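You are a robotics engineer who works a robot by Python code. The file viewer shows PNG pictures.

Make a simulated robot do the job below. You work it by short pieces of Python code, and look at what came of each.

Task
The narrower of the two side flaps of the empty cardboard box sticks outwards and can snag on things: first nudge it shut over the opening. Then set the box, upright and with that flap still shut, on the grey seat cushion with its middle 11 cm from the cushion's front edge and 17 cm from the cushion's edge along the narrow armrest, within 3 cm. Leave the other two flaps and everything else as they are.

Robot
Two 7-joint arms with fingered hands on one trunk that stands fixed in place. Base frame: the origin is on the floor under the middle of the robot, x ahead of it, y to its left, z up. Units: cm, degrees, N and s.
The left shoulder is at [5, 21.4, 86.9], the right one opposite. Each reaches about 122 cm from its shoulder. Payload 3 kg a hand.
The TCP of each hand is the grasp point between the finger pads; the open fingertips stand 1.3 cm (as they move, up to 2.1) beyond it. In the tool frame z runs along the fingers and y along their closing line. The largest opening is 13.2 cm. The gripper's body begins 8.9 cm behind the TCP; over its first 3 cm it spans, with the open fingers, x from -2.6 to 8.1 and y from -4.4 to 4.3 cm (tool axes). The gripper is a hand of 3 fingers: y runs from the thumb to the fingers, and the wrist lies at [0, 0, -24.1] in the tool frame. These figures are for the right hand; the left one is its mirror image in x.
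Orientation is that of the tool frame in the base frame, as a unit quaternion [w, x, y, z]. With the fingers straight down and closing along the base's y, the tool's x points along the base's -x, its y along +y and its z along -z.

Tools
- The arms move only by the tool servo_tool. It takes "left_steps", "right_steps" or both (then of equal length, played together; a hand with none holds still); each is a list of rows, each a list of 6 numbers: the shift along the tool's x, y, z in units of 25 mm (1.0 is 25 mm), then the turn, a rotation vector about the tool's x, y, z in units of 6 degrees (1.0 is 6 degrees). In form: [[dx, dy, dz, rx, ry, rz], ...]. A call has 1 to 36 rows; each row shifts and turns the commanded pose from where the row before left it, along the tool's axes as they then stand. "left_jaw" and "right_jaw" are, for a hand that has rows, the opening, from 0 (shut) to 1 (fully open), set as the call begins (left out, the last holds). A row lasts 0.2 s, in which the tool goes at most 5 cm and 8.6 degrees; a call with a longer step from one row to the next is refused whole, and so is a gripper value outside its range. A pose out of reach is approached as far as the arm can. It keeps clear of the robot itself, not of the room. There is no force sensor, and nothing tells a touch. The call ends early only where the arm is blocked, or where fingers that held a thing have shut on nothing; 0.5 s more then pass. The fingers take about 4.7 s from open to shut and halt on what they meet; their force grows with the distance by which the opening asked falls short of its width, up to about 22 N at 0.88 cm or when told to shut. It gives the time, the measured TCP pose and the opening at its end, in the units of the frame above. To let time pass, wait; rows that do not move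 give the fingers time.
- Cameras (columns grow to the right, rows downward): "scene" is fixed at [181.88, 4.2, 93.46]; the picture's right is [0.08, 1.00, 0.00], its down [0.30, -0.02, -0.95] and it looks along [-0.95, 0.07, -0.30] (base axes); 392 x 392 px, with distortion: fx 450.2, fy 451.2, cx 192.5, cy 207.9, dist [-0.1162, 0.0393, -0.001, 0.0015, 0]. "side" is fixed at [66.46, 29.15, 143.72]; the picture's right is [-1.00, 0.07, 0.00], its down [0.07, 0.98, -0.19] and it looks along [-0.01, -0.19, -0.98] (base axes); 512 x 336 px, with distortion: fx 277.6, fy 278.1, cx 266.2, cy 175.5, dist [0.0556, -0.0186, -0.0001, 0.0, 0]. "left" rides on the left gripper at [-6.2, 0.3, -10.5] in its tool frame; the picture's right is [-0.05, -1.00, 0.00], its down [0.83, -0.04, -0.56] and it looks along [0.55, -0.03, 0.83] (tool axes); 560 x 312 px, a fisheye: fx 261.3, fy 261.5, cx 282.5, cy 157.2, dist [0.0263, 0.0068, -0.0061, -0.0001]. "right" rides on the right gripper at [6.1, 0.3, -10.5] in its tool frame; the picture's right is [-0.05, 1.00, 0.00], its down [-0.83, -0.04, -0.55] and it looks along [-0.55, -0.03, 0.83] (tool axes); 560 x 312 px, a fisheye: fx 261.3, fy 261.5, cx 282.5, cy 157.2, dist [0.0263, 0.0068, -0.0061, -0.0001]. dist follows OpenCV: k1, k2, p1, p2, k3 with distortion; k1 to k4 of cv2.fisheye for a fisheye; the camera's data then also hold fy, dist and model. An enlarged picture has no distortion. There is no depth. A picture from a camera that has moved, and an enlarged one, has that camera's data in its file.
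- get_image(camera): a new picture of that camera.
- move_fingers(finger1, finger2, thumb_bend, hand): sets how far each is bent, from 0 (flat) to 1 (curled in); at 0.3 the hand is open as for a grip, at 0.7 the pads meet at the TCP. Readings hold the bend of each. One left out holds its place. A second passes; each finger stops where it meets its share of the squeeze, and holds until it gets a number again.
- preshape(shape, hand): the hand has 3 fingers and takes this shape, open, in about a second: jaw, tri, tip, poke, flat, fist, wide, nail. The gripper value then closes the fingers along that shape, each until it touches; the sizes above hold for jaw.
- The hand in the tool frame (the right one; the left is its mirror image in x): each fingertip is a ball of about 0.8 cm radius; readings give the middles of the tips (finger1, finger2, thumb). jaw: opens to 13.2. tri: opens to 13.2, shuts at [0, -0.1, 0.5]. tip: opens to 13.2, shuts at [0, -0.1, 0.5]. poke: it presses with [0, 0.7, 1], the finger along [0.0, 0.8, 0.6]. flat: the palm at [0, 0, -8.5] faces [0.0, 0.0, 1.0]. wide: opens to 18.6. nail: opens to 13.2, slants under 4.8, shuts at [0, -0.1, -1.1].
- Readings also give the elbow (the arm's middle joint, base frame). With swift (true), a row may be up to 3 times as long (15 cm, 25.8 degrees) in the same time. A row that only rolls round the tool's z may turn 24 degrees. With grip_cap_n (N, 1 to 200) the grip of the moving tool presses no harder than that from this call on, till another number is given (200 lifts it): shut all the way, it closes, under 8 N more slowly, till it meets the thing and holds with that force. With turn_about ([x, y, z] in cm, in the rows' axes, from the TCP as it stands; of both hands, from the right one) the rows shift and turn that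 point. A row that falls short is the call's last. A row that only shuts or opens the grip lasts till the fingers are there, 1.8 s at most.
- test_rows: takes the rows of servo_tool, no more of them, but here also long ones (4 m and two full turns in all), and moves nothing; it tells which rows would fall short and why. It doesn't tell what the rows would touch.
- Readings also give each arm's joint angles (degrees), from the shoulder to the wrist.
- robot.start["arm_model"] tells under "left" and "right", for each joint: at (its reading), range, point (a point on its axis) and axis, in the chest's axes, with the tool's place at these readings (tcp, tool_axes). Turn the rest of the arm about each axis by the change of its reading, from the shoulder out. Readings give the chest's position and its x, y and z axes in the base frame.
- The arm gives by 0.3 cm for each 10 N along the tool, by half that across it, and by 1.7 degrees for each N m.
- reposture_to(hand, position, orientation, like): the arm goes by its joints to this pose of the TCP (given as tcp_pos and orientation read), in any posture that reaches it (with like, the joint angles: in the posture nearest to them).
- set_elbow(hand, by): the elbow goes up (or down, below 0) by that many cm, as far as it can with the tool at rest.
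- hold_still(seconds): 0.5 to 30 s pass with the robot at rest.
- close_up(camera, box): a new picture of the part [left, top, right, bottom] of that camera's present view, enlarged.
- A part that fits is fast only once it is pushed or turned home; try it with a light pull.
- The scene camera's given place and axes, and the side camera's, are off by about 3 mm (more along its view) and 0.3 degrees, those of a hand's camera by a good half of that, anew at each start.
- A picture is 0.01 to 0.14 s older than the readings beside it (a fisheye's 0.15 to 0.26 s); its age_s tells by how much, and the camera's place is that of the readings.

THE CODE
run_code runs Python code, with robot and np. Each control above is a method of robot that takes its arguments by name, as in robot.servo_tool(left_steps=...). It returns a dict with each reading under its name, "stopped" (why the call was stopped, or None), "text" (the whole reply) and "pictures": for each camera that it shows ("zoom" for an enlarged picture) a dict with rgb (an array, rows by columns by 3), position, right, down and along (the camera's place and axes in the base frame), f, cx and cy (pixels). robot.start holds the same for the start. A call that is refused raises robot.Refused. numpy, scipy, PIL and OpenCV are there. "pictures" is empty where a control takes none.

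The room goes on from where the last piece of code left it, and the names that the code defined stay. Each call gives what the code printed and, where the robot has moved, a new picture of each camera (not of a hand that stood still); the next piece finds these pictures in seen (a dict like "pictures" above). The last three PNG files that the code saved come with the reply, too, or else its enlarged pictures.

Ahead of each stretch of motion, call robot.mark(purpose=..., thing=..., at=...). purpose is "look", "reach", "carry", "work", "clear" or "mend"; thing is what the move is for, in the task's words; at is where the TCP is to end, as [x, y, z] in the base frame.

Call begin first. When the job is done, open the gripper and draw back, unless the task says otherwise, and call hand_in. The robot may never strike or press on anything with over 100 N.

Request:
begin()

```text
The code runs in /workdir/runs/start0.
t: 0.0
left_tcp_pos: [77.34, 45.98, 74.5]
left_orientation: [0.0, -0.071, 0.997, 0.0]
left_grip_width: 13.16
left_shape: jaw
left_bend: [0.3, 0.3, 0.3]
left_fingertips: [[-1.22, 7.4, 0.53], [1.22, 7.41, 0.51], [0.01, -7.52, 0.38]]
left_joint angles: [15.5, 25.0, 2.3, 7.0, -1.2, 25.6, 78.5]
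left_elbow: [55.71, 38.28, 113.41]
right_tcp_pos: [73.56, -21.24, 72.13]
right_orientation: [0.0, -0.072, 0.997, -0.001]
right_grip_width: 13.2
right_shape: jaw
right_bend: [0.3, 0.3, 0.3]
right_fingertips: [[1.2, 7.44, 0.49], [-1.19, 7.41, 0.43], [-0.04, -7.46, 0.42]]
right_joint angles: [-8.8, 20.7, 7.2, 15.3, -8.0, 18.8, -97.7]
right_elbow: [54.88, -21.55, 117.18]
chest position: [0.03, -0.02, 95.42]
chest axes: [[1.0, 0.0, 0.0], [0.0, 1.0, 0.0], [0.0, 0.0, 1.0]]
at 0 s; pictures: scene, right, left, side
```

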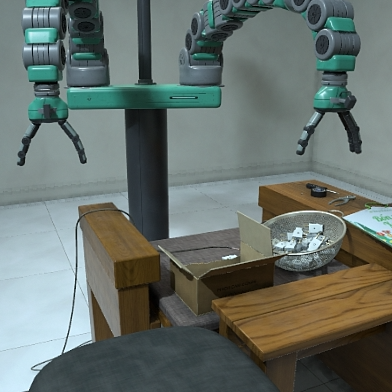

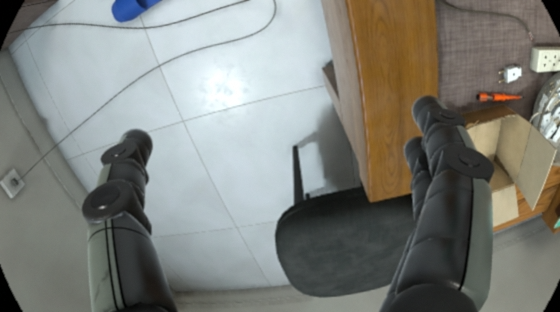

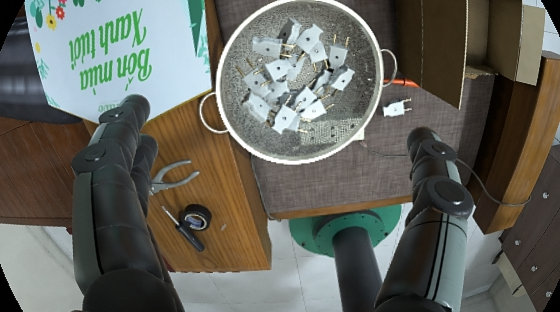

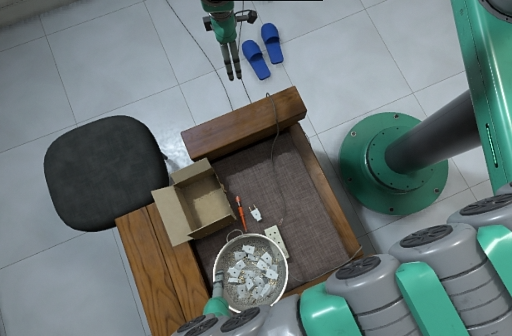

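```python
from PIL import Image
import cv2
print(robot.start.keys())
for k,v in robot.start['pictures'].items():
    print(k,{a:(b if a!='rgb' else b.shape) for a,b in v.items()})
print(robot.start['arm_model'])
z1=robot.close_up(camera='side',box=[130,130,290,290])
z2=robot.close_up(camera='scene',box=[140,190,300,350])
z3=robot.close_up(camera='side',box=[110,70,380,336])
for z in (z1,z2,z3):
    print({a:(b if a!='rgb' else b.shape) for a,b in z['pictures']['zoom'].items()})
```

```text
dict_keys(['stopped', 'text', 't', 'left_tcp_pos', 'left_orientation', 'left_grip_width', 'left_shape', 'left_bend', 'left_fingertips', 'left_joint angles', 'left_elbow', 'right_tcp_pos', 'right_orientation', 'right_grip_width', 'right_shape', 'right_bend', 'right_fingertips', 'right_joint angles', 'right_elbow', 'chest position', 'chest axes', 'pictures', 'arm_model'])
scene {'position': array([181.88,   4.2 ,  93.46]), 'right': array([0.0764, 0.9971, 0.    ]), 'down': array([ 0.3024, -0.0232, -0.9529]), 'along': array([-0.9501,  0.0728, -0.3033]), 'f': 450.2, 'cx': 192.5, 'cy': 207.9, 'fy': 451.2, 'dist': array([-0.1162,  0.0393, -0.001 ,  0.0015,  0.    ]), 'model': 'radial', 'age_s': 0.1, 'rgb': (392, 392, 3)}
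right {'position': array([ 67.44, -21.89,  82.74]), 'right': array([-0.0906,  0.9959,  0.0011]), 'down': array([0.8292, 0.0748, 0.5539]), 'along': array([ 0.5515,  0.0511, -0.8327]), 'f': 261.3, 'cx': 282.5, 'cy': 157.2, 'fy': 261.5, 'dist': array([ 0.0263,  0.0068, -0.0061, -0.0001]), 'model': 'fisheye', 'age_s': 0.223, 'rgb': (312, 560, 3)}
left {'position': array([83.49, 47.27, 85.04]), 'right': array([ 0.1943, -0.9809,  0.0014]), 'down': array([-0.8166, -0.1609,  0.5545]), 'along': array([-0.5436, -0.1088, -0.8322]), 'f': 261.3, 'cx': 282.5, 'cy': 157.2, 'fy': 261.5, 'dist': array([ 0.0263,  0.0068, -0.0061, -0.0001]), 'model': 'fisheye', 'age_s': 0.247, 'rgb': (312, 560, 3)}
side {'position': array([ 66.46,  29.15, 143.72]), 'right': array([-0.9974,  0.072 ,  0.    ]), 'down': array([ 0.0707,  0.9794, -0.1893]), 'along': array([-0.0136, -0.1888, -0.9819]), 'f': 277.6, 'cx': 266.2, 'cy': 175.5, 'fy': 278.1, 'dist': array([ 0.0556, -0.0186, -0.0001,  0.    ,  0.    ]), 'model': 'radial', 'age_s': 0.114, 'rgb': (336, 512, 3)}
{'left': {'at': [15.53, 24.98, 2.33, 7.04, -1.25, 25.63, 78.45], 'range': [[-141.0, 141.0], [-24.0, 37.0], [-36.0, 36.0], [-17.0, 37.0], [-164.0, 164.0], [-39.0, 39.0], [-172.0, 172.0]], 'point': [[5.0, 21.37, -8.5], [13.67, 23.78, 11.74], [27.68, 28.0, 15.67], [55.78, 38.3, 18.0], [62.73, 40.79, 16.27], [77.36, 46.05, 3.2], [77.36, 46.05, -2.8]], 'axis': [[0.0, 0.0, 1.0], [-0.8032, 2.8905, 0.0], [-0.5003, -0.139, 1.9314], [-1.37, 3.7571, -0.0844], [-0.9164, -0.3291, 0.2277], [-1.0137, 2.8235, 0.0003], [0.0007, 0.0001, 1.0]], 'slides': [False, False, False, False, False, False, False], 'tcp': [77.34, 46.04, -20.93], 'tool_axes': [[-0.9898, -0.1427, 0.0007], [-0.1427, 0.9898, 0.0], [-0.0007, -0.0001, -1.0]]}, 'right': {'at': [-8.78, 20.7, 7.16, 15.27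, -8.0, 18.79, -97.67], 'range': [[-141.0, 141.0], [-24.0, 37.0], [-36.0, 36.0], [-17.0, 37.0], [-164.0, 164.0], [-39.0, 39.0], [-172.0, 172.0]], 'point': [[5.0, -21.38, -8.5], [12.6, -20.2, 12.77], [25.93, -19.1, 19.83], [54.73, -21.33, 21.96], [61.04, -21.27, 17.76], [73.54, -21.16, 0.95], [73.53, -21.16, -5.05]], 'axis': [[0.0, 0.0, -1.0], [-0.4579, 2.9649, 0.0], [0.9248, 0.1428, -1.7676], [0.2726, 3.9638, 0.4629], [0.8322, 0.0075, -0.5545], [-0.0273, 2.9999, -0.0002], [-0.0006, -0.0001, -1.0]], 'slides': [False, False, False, False, False, False, False], 'tcp': [73.52, -21.16, -23.18], 'tool_axes': [[-0.9898, -0.1425, 0.0006], [-0.1425, 0.9898, 0.0], [-0.0006, -0.0001, -1.0]]}}
{'position': array([ 66.46,  29.15, 143.72]), 'right': array([-0.9974,  0.072 ,  0.    ]), 'down': array([ 0.0707,  0.9794, -0.1893]), 'along': array([-0.0136, -0.1888, -0.9819]), 'f': 582.6, 'cx': 372.1, 'cy': 95.0, 'age_s': 0.114, 'rgb': (333, 512, 3)}
{'position': array([181.88,   4.2 ,  93.46]), 'right': array([0.0764, 0.9971, 0.    ]), 'down': array([ 0.3024, -0.0232, -0.9529]), 'along': array([-0.9501,  0.0728, -0.3033]), 'f': 1085.2, 'cx': 128.4, 'cy': 43.5, 'age_s': 0.1, 'rgb': (392, 392, 3)}
{'position': array([ 66.46,  29.15, 143.72]), 'right': array([-0.9974,  0.072 ,  0.    ]), 'down': array([ 0.0707,  0.9794, -0.1893]), 'along': array([-0.0136, -0.1888, -0.9819]), 'f': 352.4, 'cx': 281.9, 'cy': 132.5, 'age_s': 0.114, 'rgb': (333, 512, 3)}
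at 0 s; pictures: 002_zoom.png, 003_zoom.png, 004_zoom.png
```

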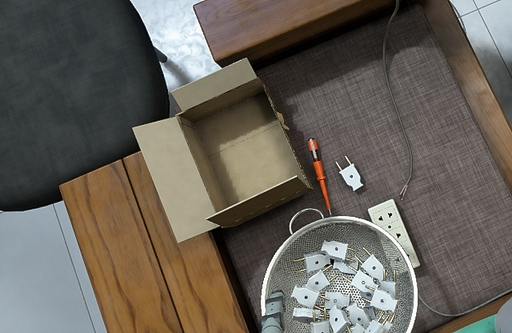

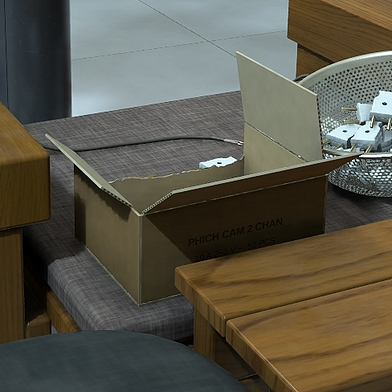

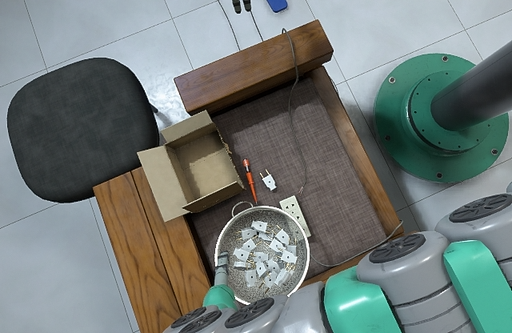

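```python
Z={}
def cu(name,cam,box,scale=2):
    z=robot.close_up(camera=cam,box=box)['pictures']['zoom']
    z=dict(z)
    im=cv2.resize(z['rgb'],None,fx=scale,fy=scale,interpolation=cv2.INTER_CUBIC)
    z['rgb']=im
    z['f']=z['f']*scale; z['cx']=(z['cx']+0.5)*scale-0.5; z['cy']=(z['cy']+0.5)*scale-0.5
    Z[name]=z
    Image.fromarray(im).save(name+'.png')
    return z
cu('a','side',[140,150,250,255],3)
cu('b','scene',[150,200,290,340],3)
cu('c','right',[420,90,560,240],2)
```

```text
at 0 s; pictures: a.png, b.png, c.png
```

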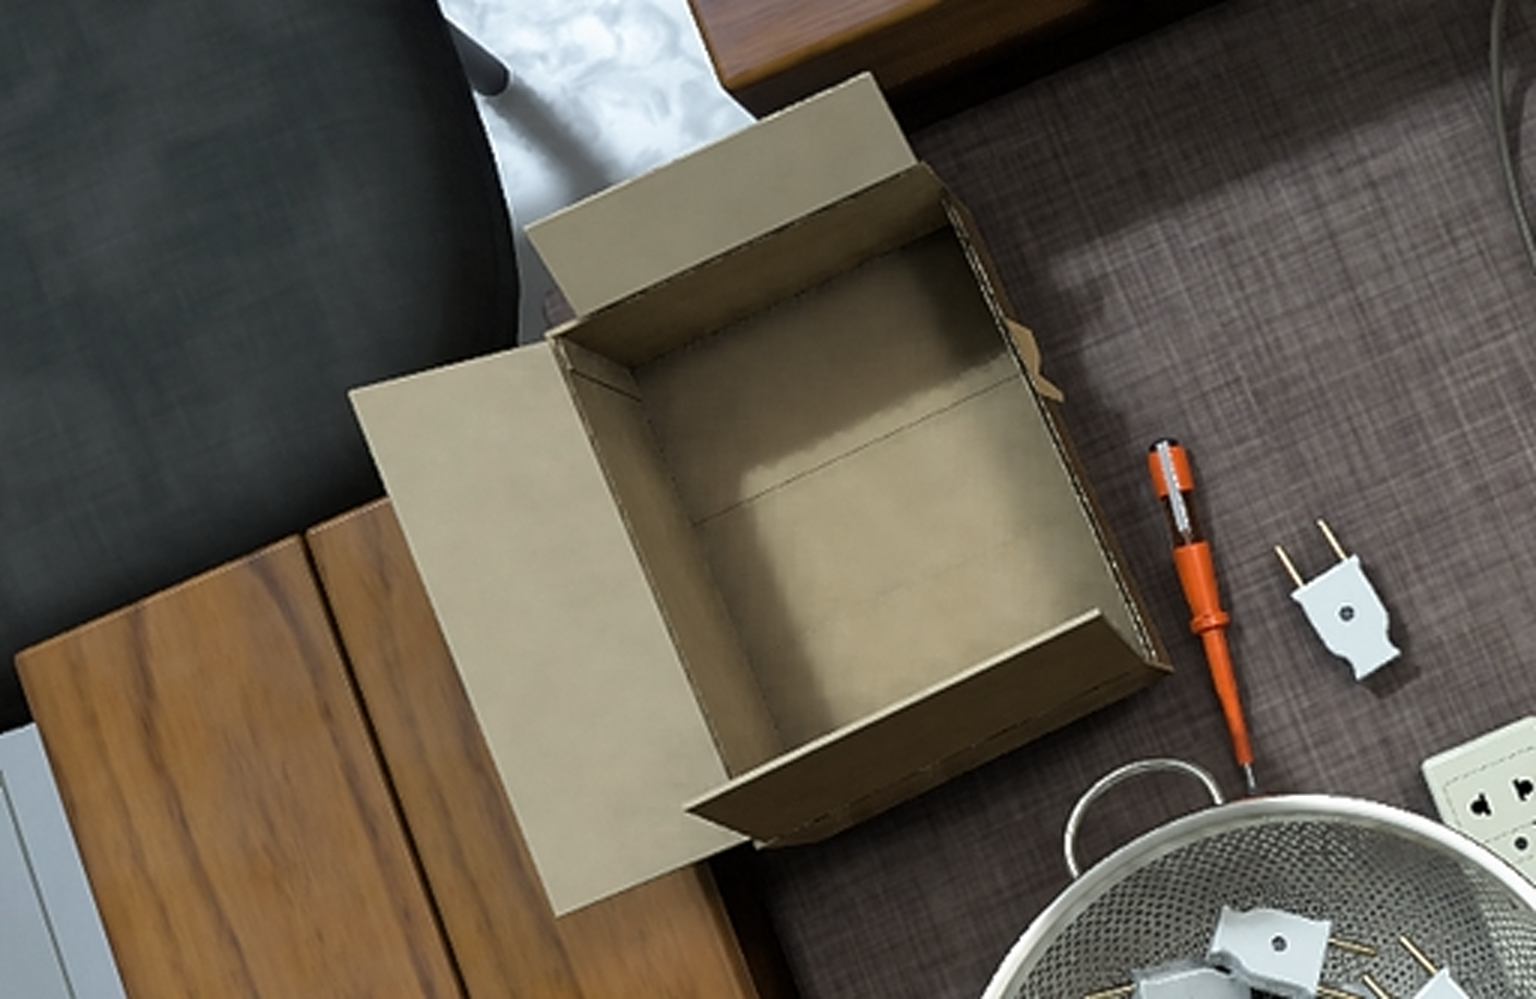

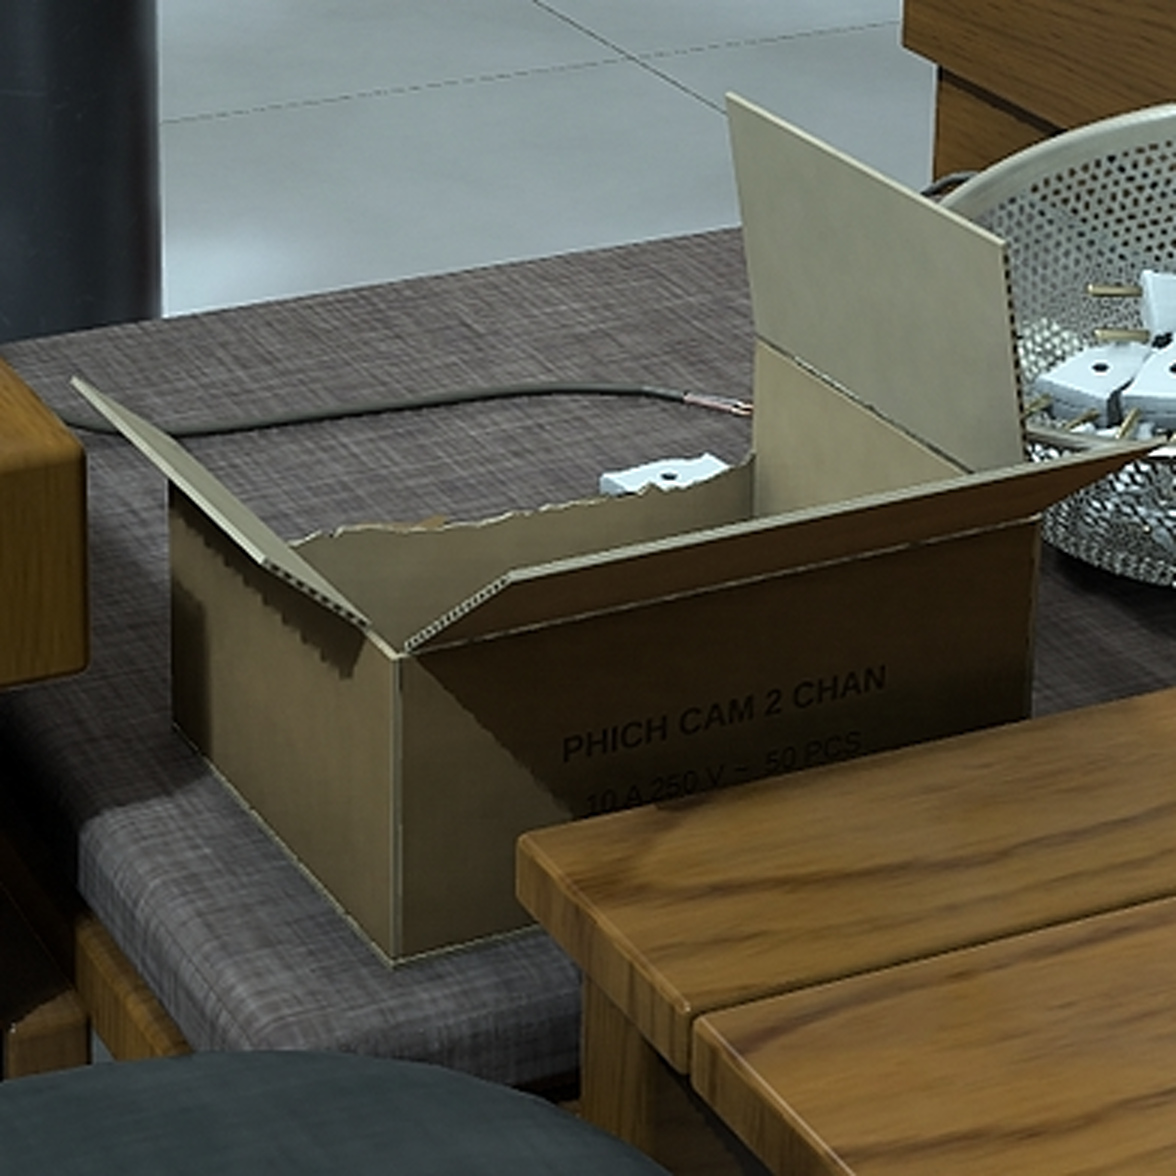

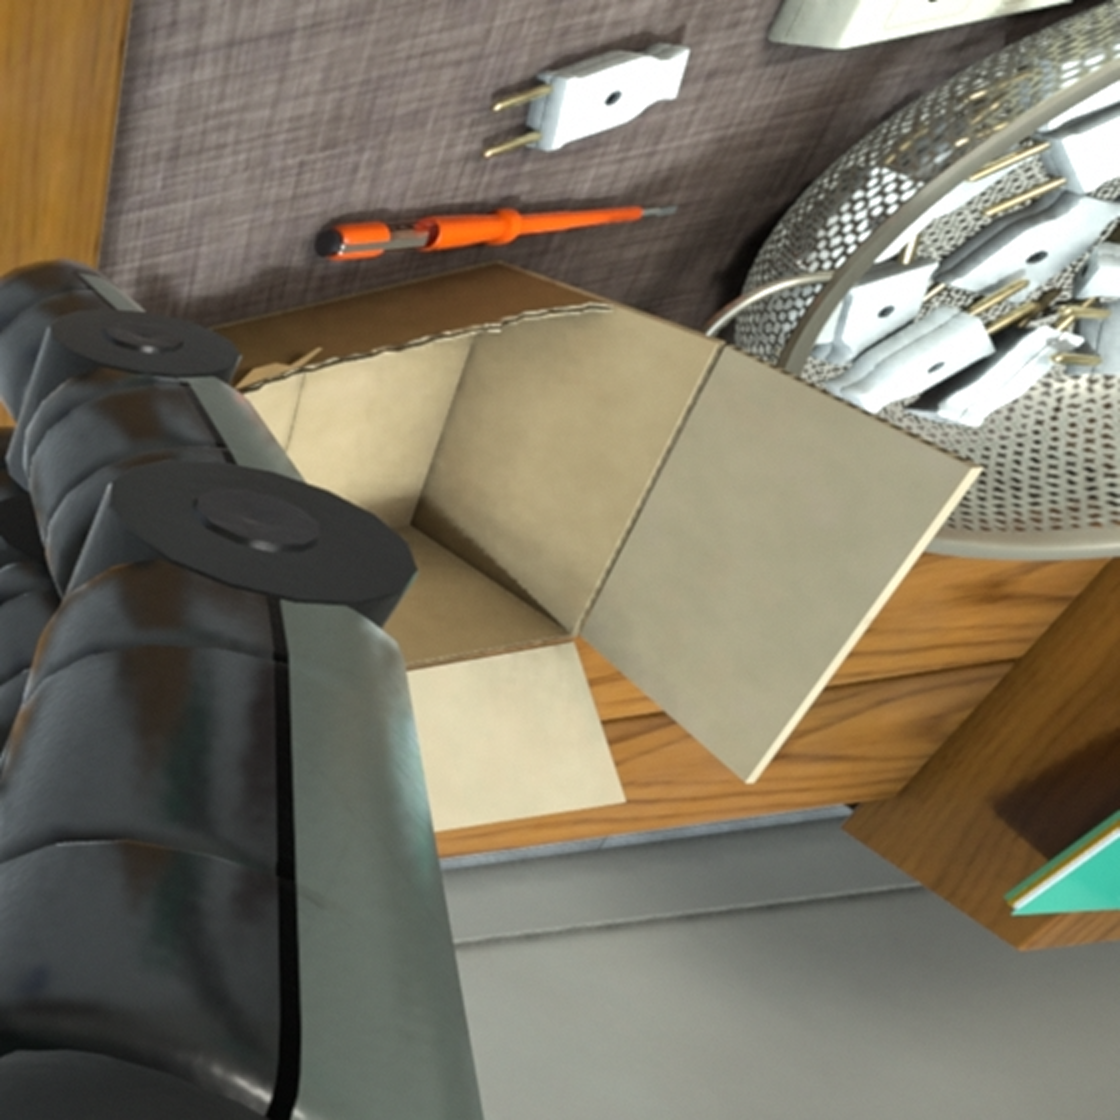

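```python
np.set_printoptions(precision=2,suppress=True)
def ray(p,uv):
    u,v=uv
    f=p['f']; fy=p.get('fy',f)
    if 'dist' in p:
        K=np.array([[f,0,p['cx']],[0,fy,p['cy']],[0,0,1.]])
        pt=np.array([[[u,v]]],float)
        if p.get('model')=='fisheye':
            x,y=cv2.fisheye.undistortPoints(pt,K,np.array(p['dist']))[0,0]
        else:
            x,y=cv2.undistortPoints(pt,K,np.array(p['dist']))[0,0]
    else:
        x=(u-p['cx'])/f; y=(v-p['cy'])/fy
    d=np.array(p['along'])+x*np.array(p['right'])+y*np.array(p['down'])
    return np.array(p['position'],float),d/np.linalg.norm(d)
def tri(*obs):
    A=np.zeros((3,3));b=np.zeros(3);rs=[]
    for p,uv in obs:
        if isinstance(p,str): p=Z[p]
        o,d=ray(p,uv);M=np.eye(3)-np.outer(d,d);A+=M;b+=M@o;rs.append((o,M))
    X=np.linalg.solve(A,b)
    return X,[round(float(np.linalg.norm(M@(X-o))),2) for o,M in rs]
def onz(p,uv,z):
    if isinstance(p,str): p=Z[p]
    o,d=ray(p,uv); return o+d*(z-o[2])/d[2]
def proj(p,X):
    if isinstance(p,str): p=Z[p]
    X=np.atleast_2d(np.array(X,float))-p['position']
    c=np.stack([X@p['right'],X@p['down'],X@p['along']],1)
    f=p['f']; fy=p.get('fy',f)
    K=np.array([[f,0,p['cx']],[0,fy,p['cy']],[0,0,1.]])
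    if 'dist' in p:
        if p.get('model')=='fisheye':
            return cv2.fisheye.projectPoints(c[:,None,:],np.zeros(3),np.zeros(3),K,np.array(p['dist']))[0][:,0]
        return cv2.projectPoints(c,np.zeros(3),np.zeros(3),K,np.array(p['dist']))[0][:,0]
    return np.stack([c[:,0]/c[:,2]*f+p['cx'],c[:,1]/c[:,2]*fy+p['cy']],1)
P={}
for n,obs in dict(
 nf_tip_back=[('a',(867,72)),('b',(75,379))],
 nf_tip_front=[('a',(526,229)),('b',(264,562))],
 nf_hinge_front=[('a',(577,319)),('b',(368,626))],
 top_fr=[('a',(548,335)),('b',(398,656))],
 wf_tip_r=[('a',(350,393)),('b',(512,577))],
 uf_tip_back=[('a',(1098,610)),('b',(729,94)),('c',(976,468))],
 uf_tip_front=[('a',(687,807)),('b',(1004,242)),('c',(752,780))],
 top_bl=[('a',(1153,664)),('b',(757,336)),('c',(722,345))],
 top_fl=[('a',(757,846)),('b',(1038,516)),('c',(577,634))],
 bot_bl=[('a',(1172,670)),('c',(498,263))],
 wf_tip_l=[('a',(558,916)),('c',(624,800))],
 plug=[('a',(1346,612)),('b',(669,477)),('c',(613,98))],
 sd_tip=[('a',(1252,790)),('c',(676,210))],
 sd_end=[('a',(1163,441)),('c',(320,243))],
).items():
    P[n],e=tri(*obs); print(n,P[n],e)
cu('d','side',[170,80,380,300],3)
cu('e','scene',[70,170,260,360],3)
cu('f','left',[220,0,560,260],2)
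```

```text
nf_tip_back [84.89  3.96 53.46] [0.26, 0.26]
nf_tip_front [96.89  8.66 53.33] [0.3, 0.3]
nf_hinge_front [95.89 11.43 50.97] [0.38, 0.38]
top_fr [97.02 11.99 50.68] [0.27, 0.27]
wf_tip_r [102.16  14.28  55.23] [0.31, 0.31]
uf_tip_back [77.26 23.62 59.1 ] [0.35, 0.33, 0.32]
uf_tip_front [90.4  28.72 59.1 ] [0.43, 0.31, 0.39]
top_bl [76.61 24.97 51.02] [0.55, 0.43, 0.47]
top_fl [90.24 30.18 51.  ] [0.4, 0.34, 0.32]
bot_bl [76.74 25.22 42.19] [0.31, 0.31]
wf_tip_l [95.63 32.04 55.64] [0.38, 0.38]
plug [69.91 23.4  43.39] [0.31, 0.35, 0.28]
sd_tip [73.8  29.89 43.21] [0.2, 0.2]
sd_end [76.57 16.55 42.46] [0.28, 0.28]
at 0 s; pictures: d.png, e.png, f.png
```

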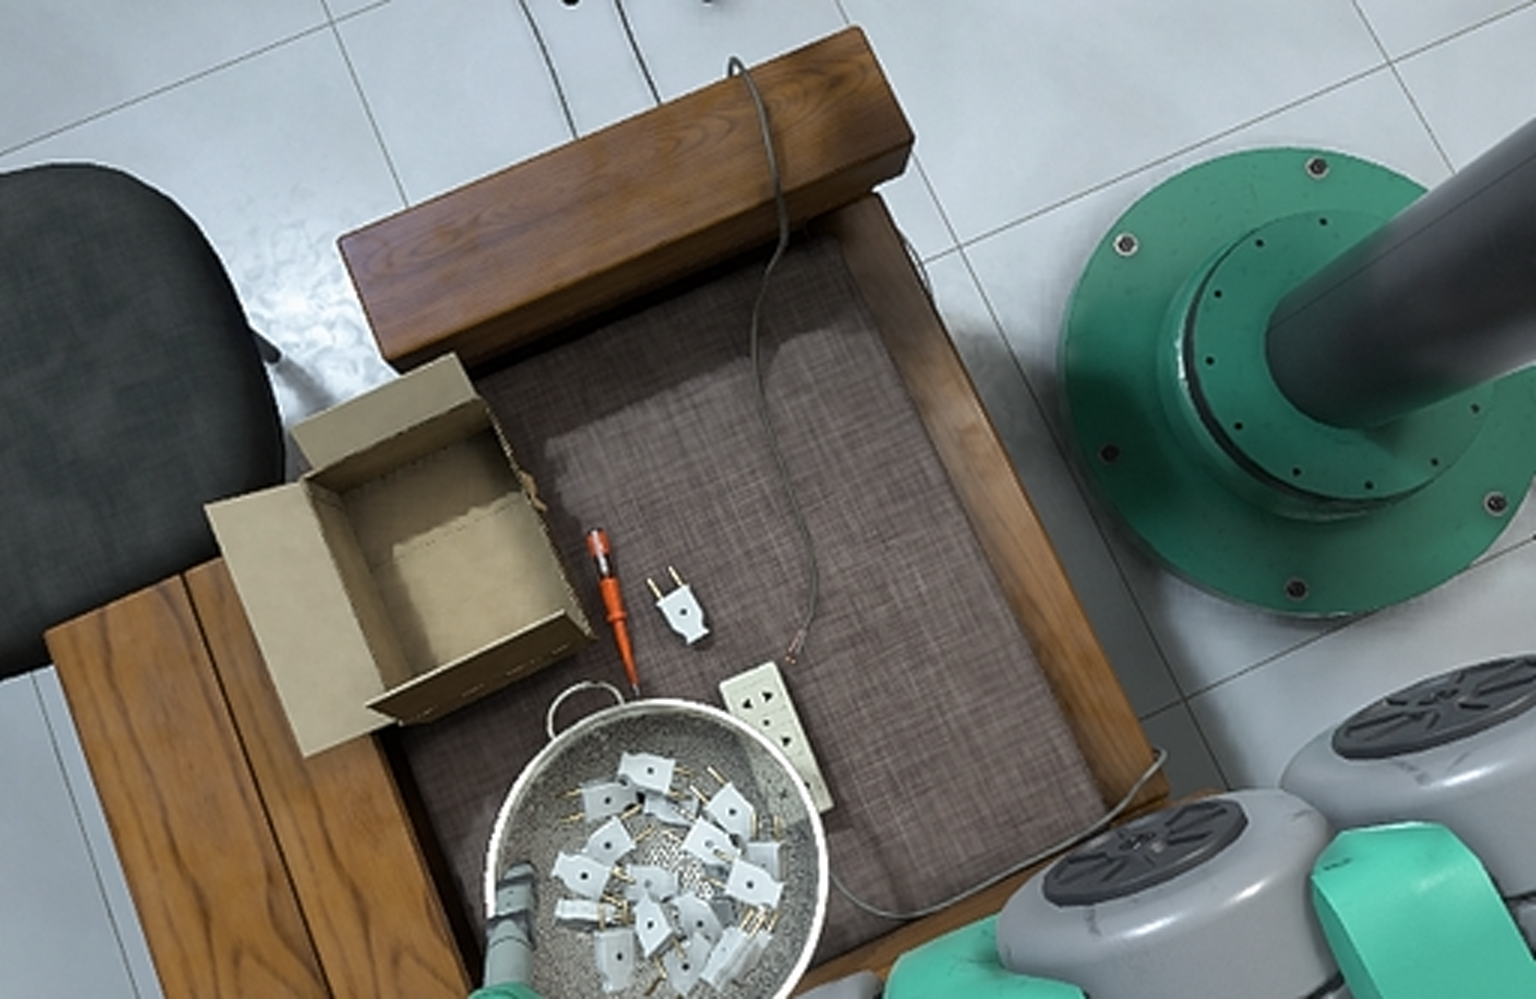

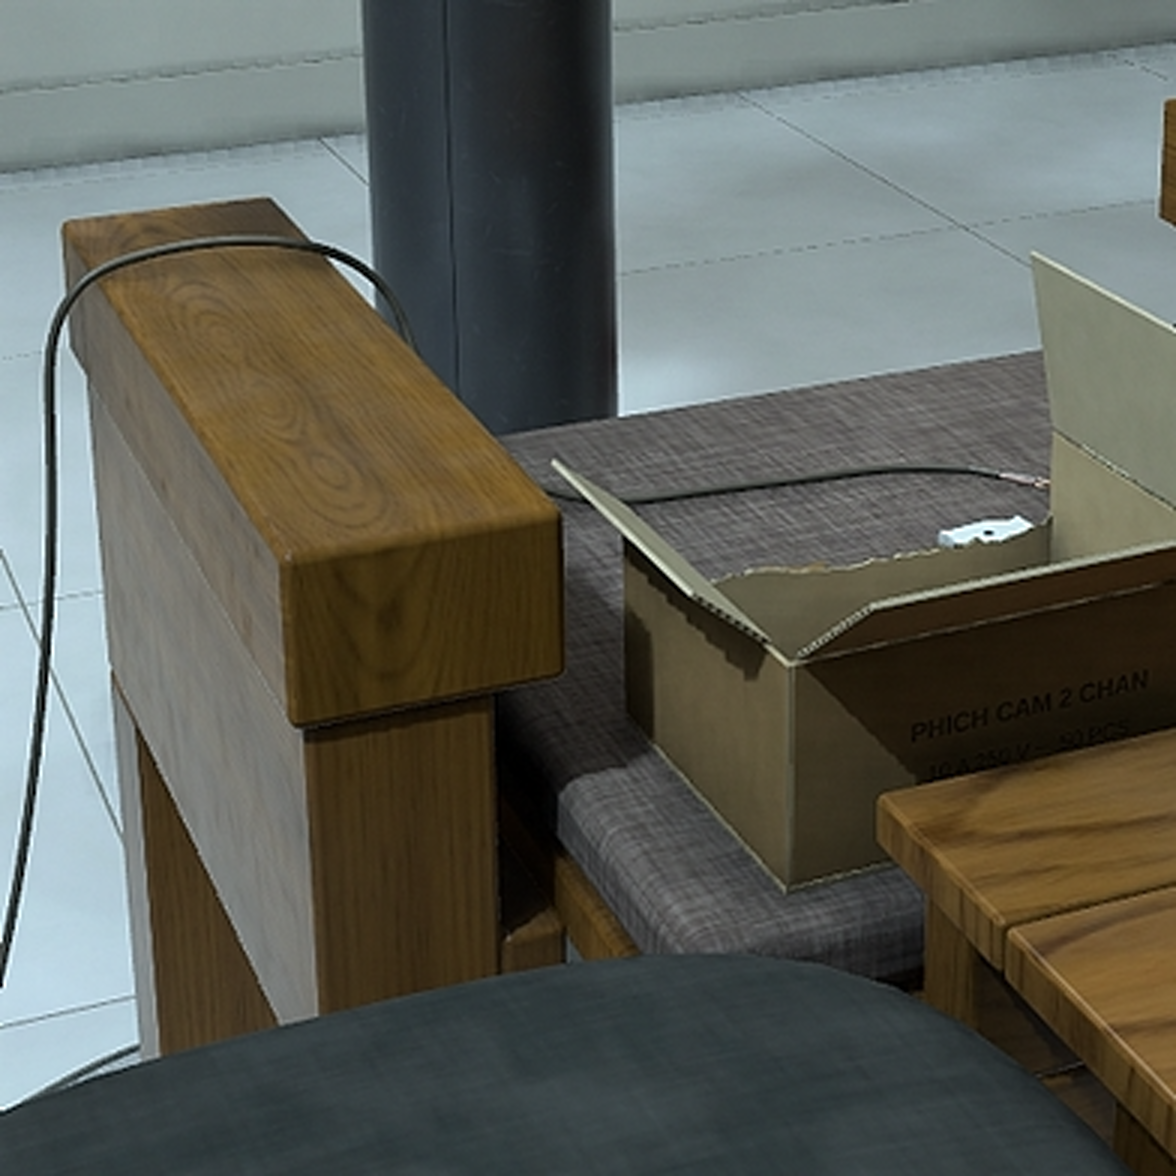

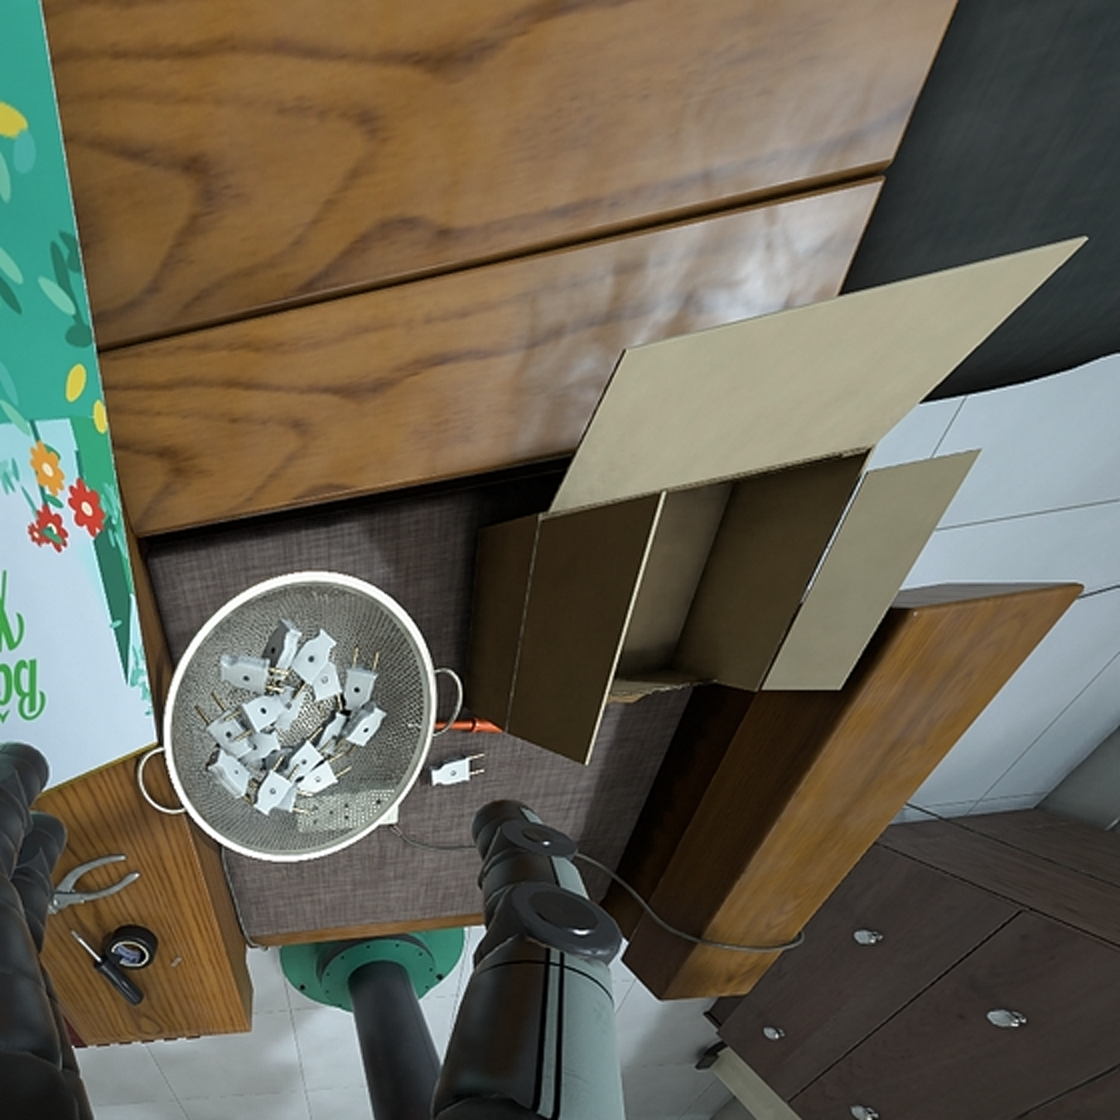

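```python
for n,obs in dict(
 nf_tip_back=[('a',(867,72)),('b',(75,379)),('f',(840,689))],
 nf_tip_front=[('a',(526,229)),('b',(264,562)),('f',(979,451))],
 nf_hinge_front=[('a',(577,319)),('b',(368,626)),('f',(866,473))],
 nf_hinge_back=[('a',(918,163)),('f',(762,689))],
 top_fr=[('a',(548,335)),('b',(398,656)),('f',(873,447))],
 wf_tip_r=[('a',(350,393)),('b',(512,577)),('f',(1086,238))],
 uf_tip_back=[('a',(1098,610)),('b',(729,94)),('c',(976,468)),('f',(587,763))],
 uf_tip_front=[('a',(687,807)),('b',(1004,242)),('c',(752,780)),('f',(664,492))],
 ar_far_in=[('d',(387,362)),('e',(560,510)),('f',(915,612))],
 ar_far_out=[('d',(337,241)),('e',(285,555)),('f',(1082,585))],
 ar_near_in=[('d',(915,140)),('e',(272,198)),('f',(663,999))],
 ar_near_out=[('d',(860,26)),('e',(63,222)),('f',(748,995))],
 table_corner=[('d',(181,573)),('e',(1006,930)),('f',(890,170))],
).items():
    P[n],e=tri(*obs); print(n,P[n],e)
d=P['ar_far_in']-P['ar_near_in']; print(np.degrees(np.arctan2(d[1],d[0])))
d=P['ar_far_out']-P['ar_near_out']; print(np.degrees(np.arctan2(d[1],d[0])))
d=P['nf_tip_front']-P['nf_tip_back']; print(np.degrees(np.arctan2(d[1],d[0])))
cu('g','side',[240,105,350,215],3)
cu('h','scene',[200,160,392,352],3)
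cu('i','right',[400,0,560,140],2)
```

```text
nf_tip_back [85.2   3.96 53.55] [0.41, 0.27, 0.33]
nf_tip_front [97.27  8.68 53.49] [0.48, 0.35, 0.42]
nf_hinge_front [96.24 11.46 51.07] [0.48, 0.45, 0.39]
nf_hinge_back [84.06  6.99 51.15] [0.4, 0.4]
top_fr [97.37 12.02 50.82] [0.43, 0.33, 0.4]
wf_tip_r [102.58  14.31  55.42] [0.5, 0.4, 0.48]
uf_tip_back [77.43 23.66 59.02] [0.45, 0.36, 0.27, 0.39]
uf_tip_front [90.62 28.81 59.07] [0.56, 0.41, 0.25, 0.46]
ar_far_in [90.13  4.22 53.73] [0.58, 0.33, 0.45]
ar_far_out [93.59 -5.3  53.67] [0.51, 0.45, 0.38]
ar_near_in [ 49.97 -10.1   53.67] [0.5, 0.15, 0.46]
ar_near_out [ 53.09 -19.76  53.69] [0.43, 0.21, 0.27]
table_corner [107.9   17.91  46.74] [0.48, 0.35, 0.49]
19.63103868989731
19.653522347439406
21.36023113378813
at 0 s; pictures: g.png, h.png, i.png
```

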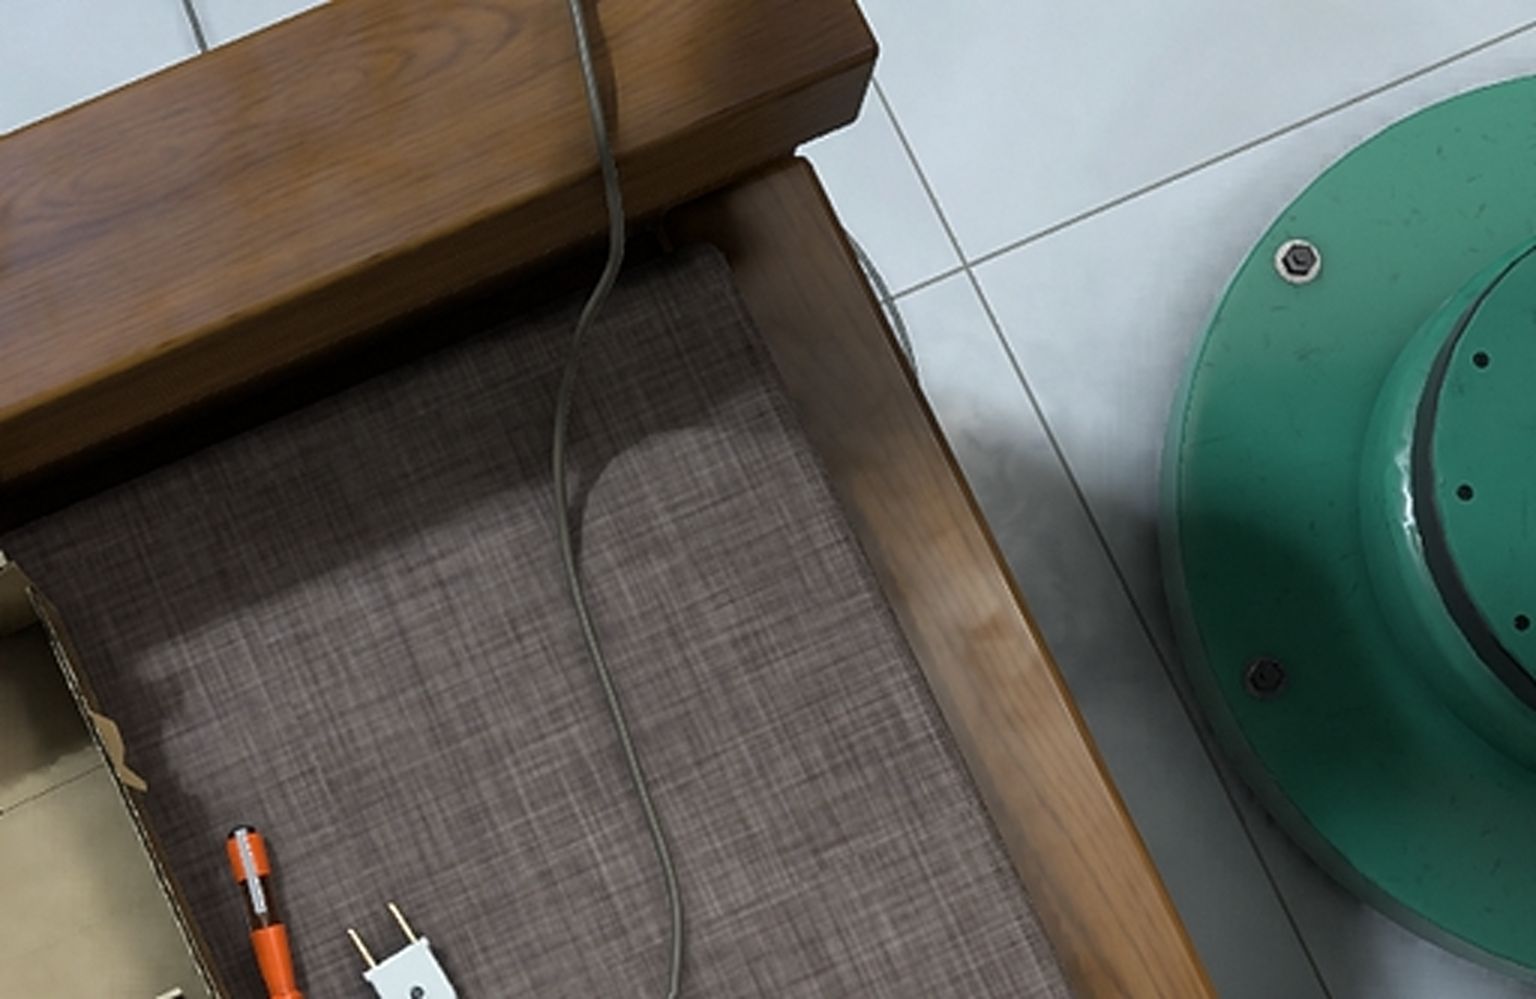

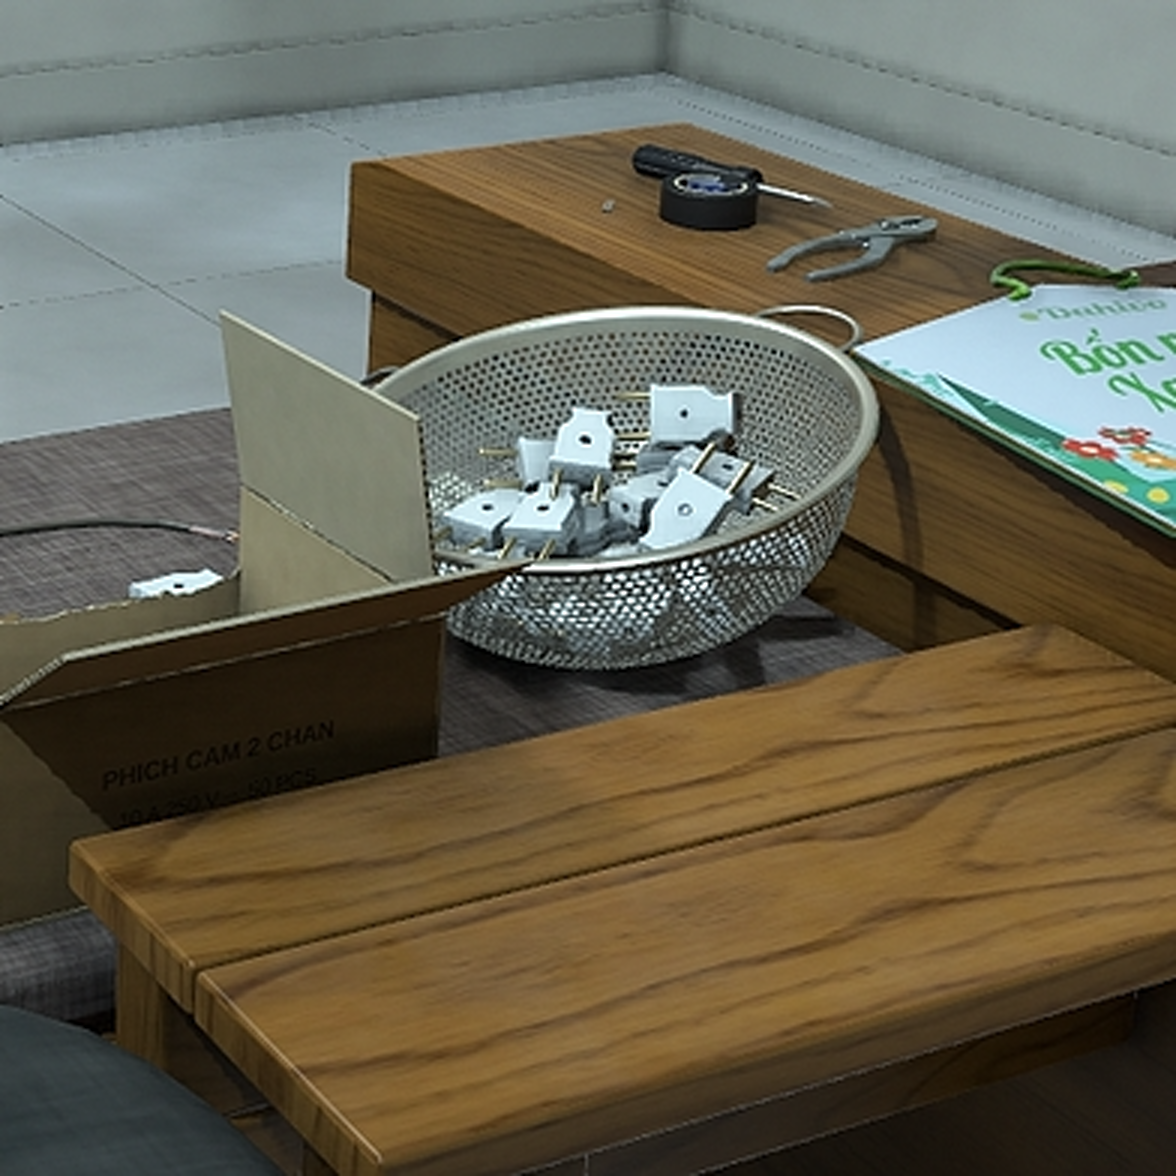

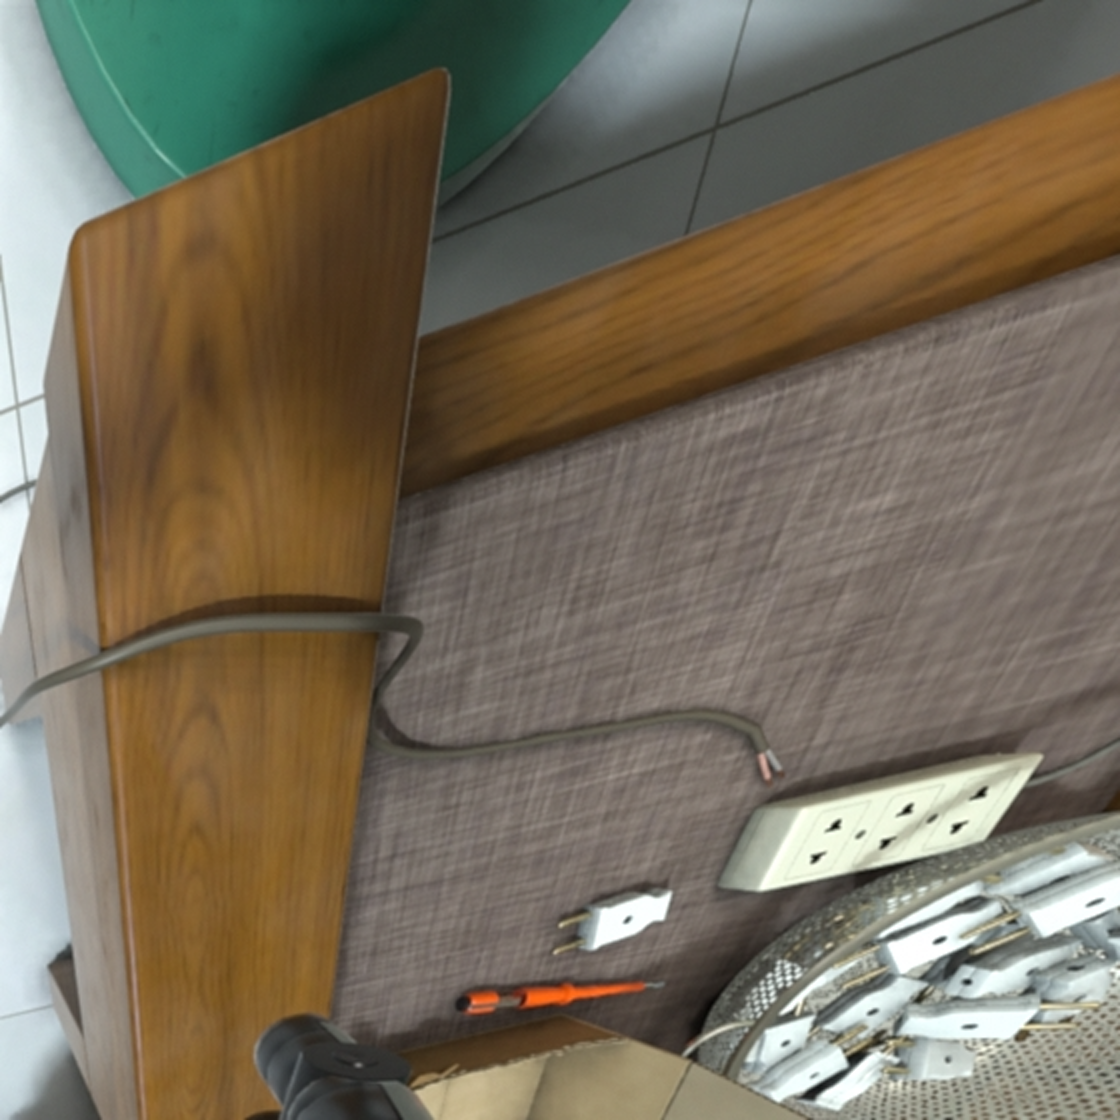

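```python
from scipy.optimize import least_squares
from scipy.spatial.transform import Rotation as Rot
camof=dict(a='side',d='side',g='side',b='scene',e='scene',h='scene',c='right',i='right',f='left')
OBS=dict(
 nf_tip_back=[('a',(867,72)),('b',(75,379)),('f',(840,689))],
 nf_tip_front=[('a',(526,229)),('b',(264,562)),('f',(979,451))],
 nf_hinge_front=[('a',(577,319)),('b',(368,626)),('f',(866,473))],
 nf_hinge_back=[('a',(918,163)),('f',(762,689))],
 top_fr=[('a',(548,335)),('b',(398,656)),('f',(873,447))],
 wf_tip_r=[('a',(350,393)),('b',(512,577)),('f',(1086,238))],
 uf_tip_back=[('a',(1098,610)),('b',(729,94)),('c',(976,468)),('f',(587,763))],
 uf_tip_front=[('a',(687,807)),('b',(1004,242)),('c',(752,780)),('f',(664,492))],
 ar_far_in=[('d',(387,362)),('e',(560,510)),('f',(915,612))],
 ar_far_out=[('d',(337,241)),('e',(285,555)),('f',(1082,585))],
 ar_near_in=[('d',(915,140)),('e',(272,198)),('f',(663,999)),('i',(447,68))],
 ar_near_out=[('d',(860,26)),('e',(63,222)),('f',(748,995)),('i',(76,230))],
 table_corner=[('d',(181,573)),('e',(1006,930)),('f',(890,170))],
 top_bl=[('a',(1153,664)),('b',(757,336)),('c',(722,345))],
 top_fl=[('a',(757,846)),('b',(1038,516)),('c',(577,634)),('f',(541,515))],
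 bot_bl=[('a',(1172,670)),('c',(498,263))],
 wf_tip_l=[('a',(558,916)),('c',(624,800)),('f',(625,351)),('h',(537,561))],
 plug=[('a',(1346,612)),('b',(669,477)),('c',(613,98))],
 torn_l=[('b',(753,455)),('c',(612,308))],
)
cams=['side','scene','right','left']
def corr(p,c):
    q=dict(p); R=Rot.from_rotvec(np.radians(c[3:])).as_matrix()
    q['position']=np.array(p['position'])+c[:3]
    for k in('right','down','along'): q[k]=R@np.array(p[k])
    return q
names=list(OBS)
X0=np.concatenate([np.zeros(24)]+[tri(*OBS[n])[0] for n in names])
def res(x):
    r=[]
    for i,c in enumerate(cams):
        s=1 if i<2 else .55
        r+=list(x[6*i:6*i+3]/(0.3*s))+list(x[6*i+3:6*i+6]/(0.25*s))
    for j,n in enumerate(names):
        X=x[24+3*j:27+3*j]
        for k,uv in OBS[n]:
            i=cams.index(camof[k]); o,d=ray(corr(Z[k],x[6*i:6*i+6]),uv)
            r+=list(np.cross(d,X-o)/0.1)
    return np.array(r)
sol=least_squares(res,X0,loss='soft_l1')
CC={c:sol.x[6*i:6*i+6] for i,c in enumerate(cams)}; print(CC)
ZC={k:corr(Z[k],CC[camof[k]]) for k in camof}
th=np.radians(19.65); U=np.array([np.cos(th),np.sin(th),0]); V=np.array([-np.sin(th),np.cos(th),0])
def uv(X): X=np.array(X); return np.array([X@U,X@V,X[2]])
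def W(u,v,z): return u*U+v*V+np.array([0,0,z])
for n in names:
    P[n],e=tri(*[(ZC[k],p) for k,p in OBS[n]]); print(n,P[n],uv(P[n]),e)
def ortho(p,z,u0=35,u1=110,v0=-40,v1=35,s=14,gain=1):
    us=np.arange(u1,u0,-1/s); vs=np.arange(v1,v0,-1/s)
    VV,UU=np.meshgrid(vs,us)
    X=UU.reshape(-1,1)*U+VV.reshape(-1,1)*V+np.array([0,0,z])
    m=proj(p,X).reshape(UU.shape+(2,)).astype(np.float32)
    im=cv2.remap(p['rgb'],m[...,0],m[...,1],cv2.INTER_LINEAR)
    im=(255*(im/255.)**gain).astype(np.uint8)
    for u in range(int(np.ceil(u0/5)*5),int(u1),5):
        y=int((u1-u)*s); cv2.putText(im,str(u),(2,y),0,.45,(255,255,0),1)
        for v in range(int(np.ceil(v0/5)*5),int(v1),5):
            x=int((v1-v)*s); cv2.drawMarker(im,(x,y),(255,255,0),0,6,1)
    for v in range(int(np.ceil(v0/5)*5),int(v1),5): cv2.putText(im,str(v),(int((v1-v)*s)-8,14),0,.45,(255,255,0),1)
    return im
Image.fromarray(ortho(ZC['d'],42,gain=.6)).save('o.png')
```

```text
{'side': array([ 0.19, -0.07,  0.3 , -0.15, -0.19, -0.14]), 'scene': array([ 0.21,  0.21,  0.02, -0.03,  0.08, -0.04]), 'right': array([ 0.04,  0.12, -0.25, -0.04, -0.01, -0.01]), 'left': array([-0.25, -0.2 ,  0.07, -0.03,  0.02, -0.06])}
nf_tip_back [85.28  3.91 53.81] [ 81.63 -25.    53.81] [0.09, 0.05, 0.07]
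nf_tip_front [97.38  8.57 53.71] [ 94.59 -24.68  53.71] [0.01, 0.03, 0.02]
nf_hinge_front [96.35 11.35 51.3 ] [ 94.56 -21.71  51.3 ] [0.09, 0.08, 0.06]
nf_hinge_back [84.16  6.65 51.29] [ 81.49 -22.04  51.29] [0.0, 0.0]
top_fr [97.49 11.9  51.05] [ 95.82 -21.58  51.05] [0.06, 0.04, 0.05]
wf_tip_r [102.72  14.16  55.62] [101.5  -21.2   55.62] [0.03, 0.01, 0.03]
uf_tip_back [77.52 23.57 59.11] [80.93 -3.87 59.11] [0.05, 0.02, 0.01, 0.05]
uf_tip_front [90.72 28.69 59.11] [95.08 -3.49 59.11] [0.05, 0.04, 0.01, 0.08]
ar_far_in [90.21  4.15 53.98] [ 86.35 -26.42  53.98] [0.08, 0.06, 0.1]
ar_far_out [93.64 -5.39 53.93] [ 86.37 -36.56  53.93] [0.04, 0.1, 0.09]
ar_near_in [ 50.03 -10.09  53.96] [ 43.73 -26.32  53.96] [0.06, 0.16, 0.23, 0.17]
ar_near_out [ 53.22 -19.68  54.02] [ 43.51 -36.43  54.02] [0.03, 0.05, 0.09, 0.02]
table_corner [108.08  17.73  46.93] [107.75 -19.65  46.93] [0.05, 0.05, 0.02]
top_bl [76.88 24.88 51.09] [80.77 -2.42 51.09] [0.18, 0.09, 0.17]
top_fl [90.54 30.12 51.03] [95.39 -2.08 51.03] [0.05, 0.06, 0.05, 0.05]
bot_bl [77.   24.88 42.29] [80.88 -2.46 42.29] [0.02, 0.02]
wf_tip_l [95.94 31.84 55.54] [101.07  -2.27  55.54] [0.04, 0.02, 0.02, 0.02]
plug [70.2  23.29 43.52] [73.94 -1.67 43.52] [0.03, 0.02, 0.03]
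torn_l [77.14 24.77 47.3 ] [80.97 -2.61 47.3 ] [0.05, 0.05]
at 0 s; pictures: o.png
```

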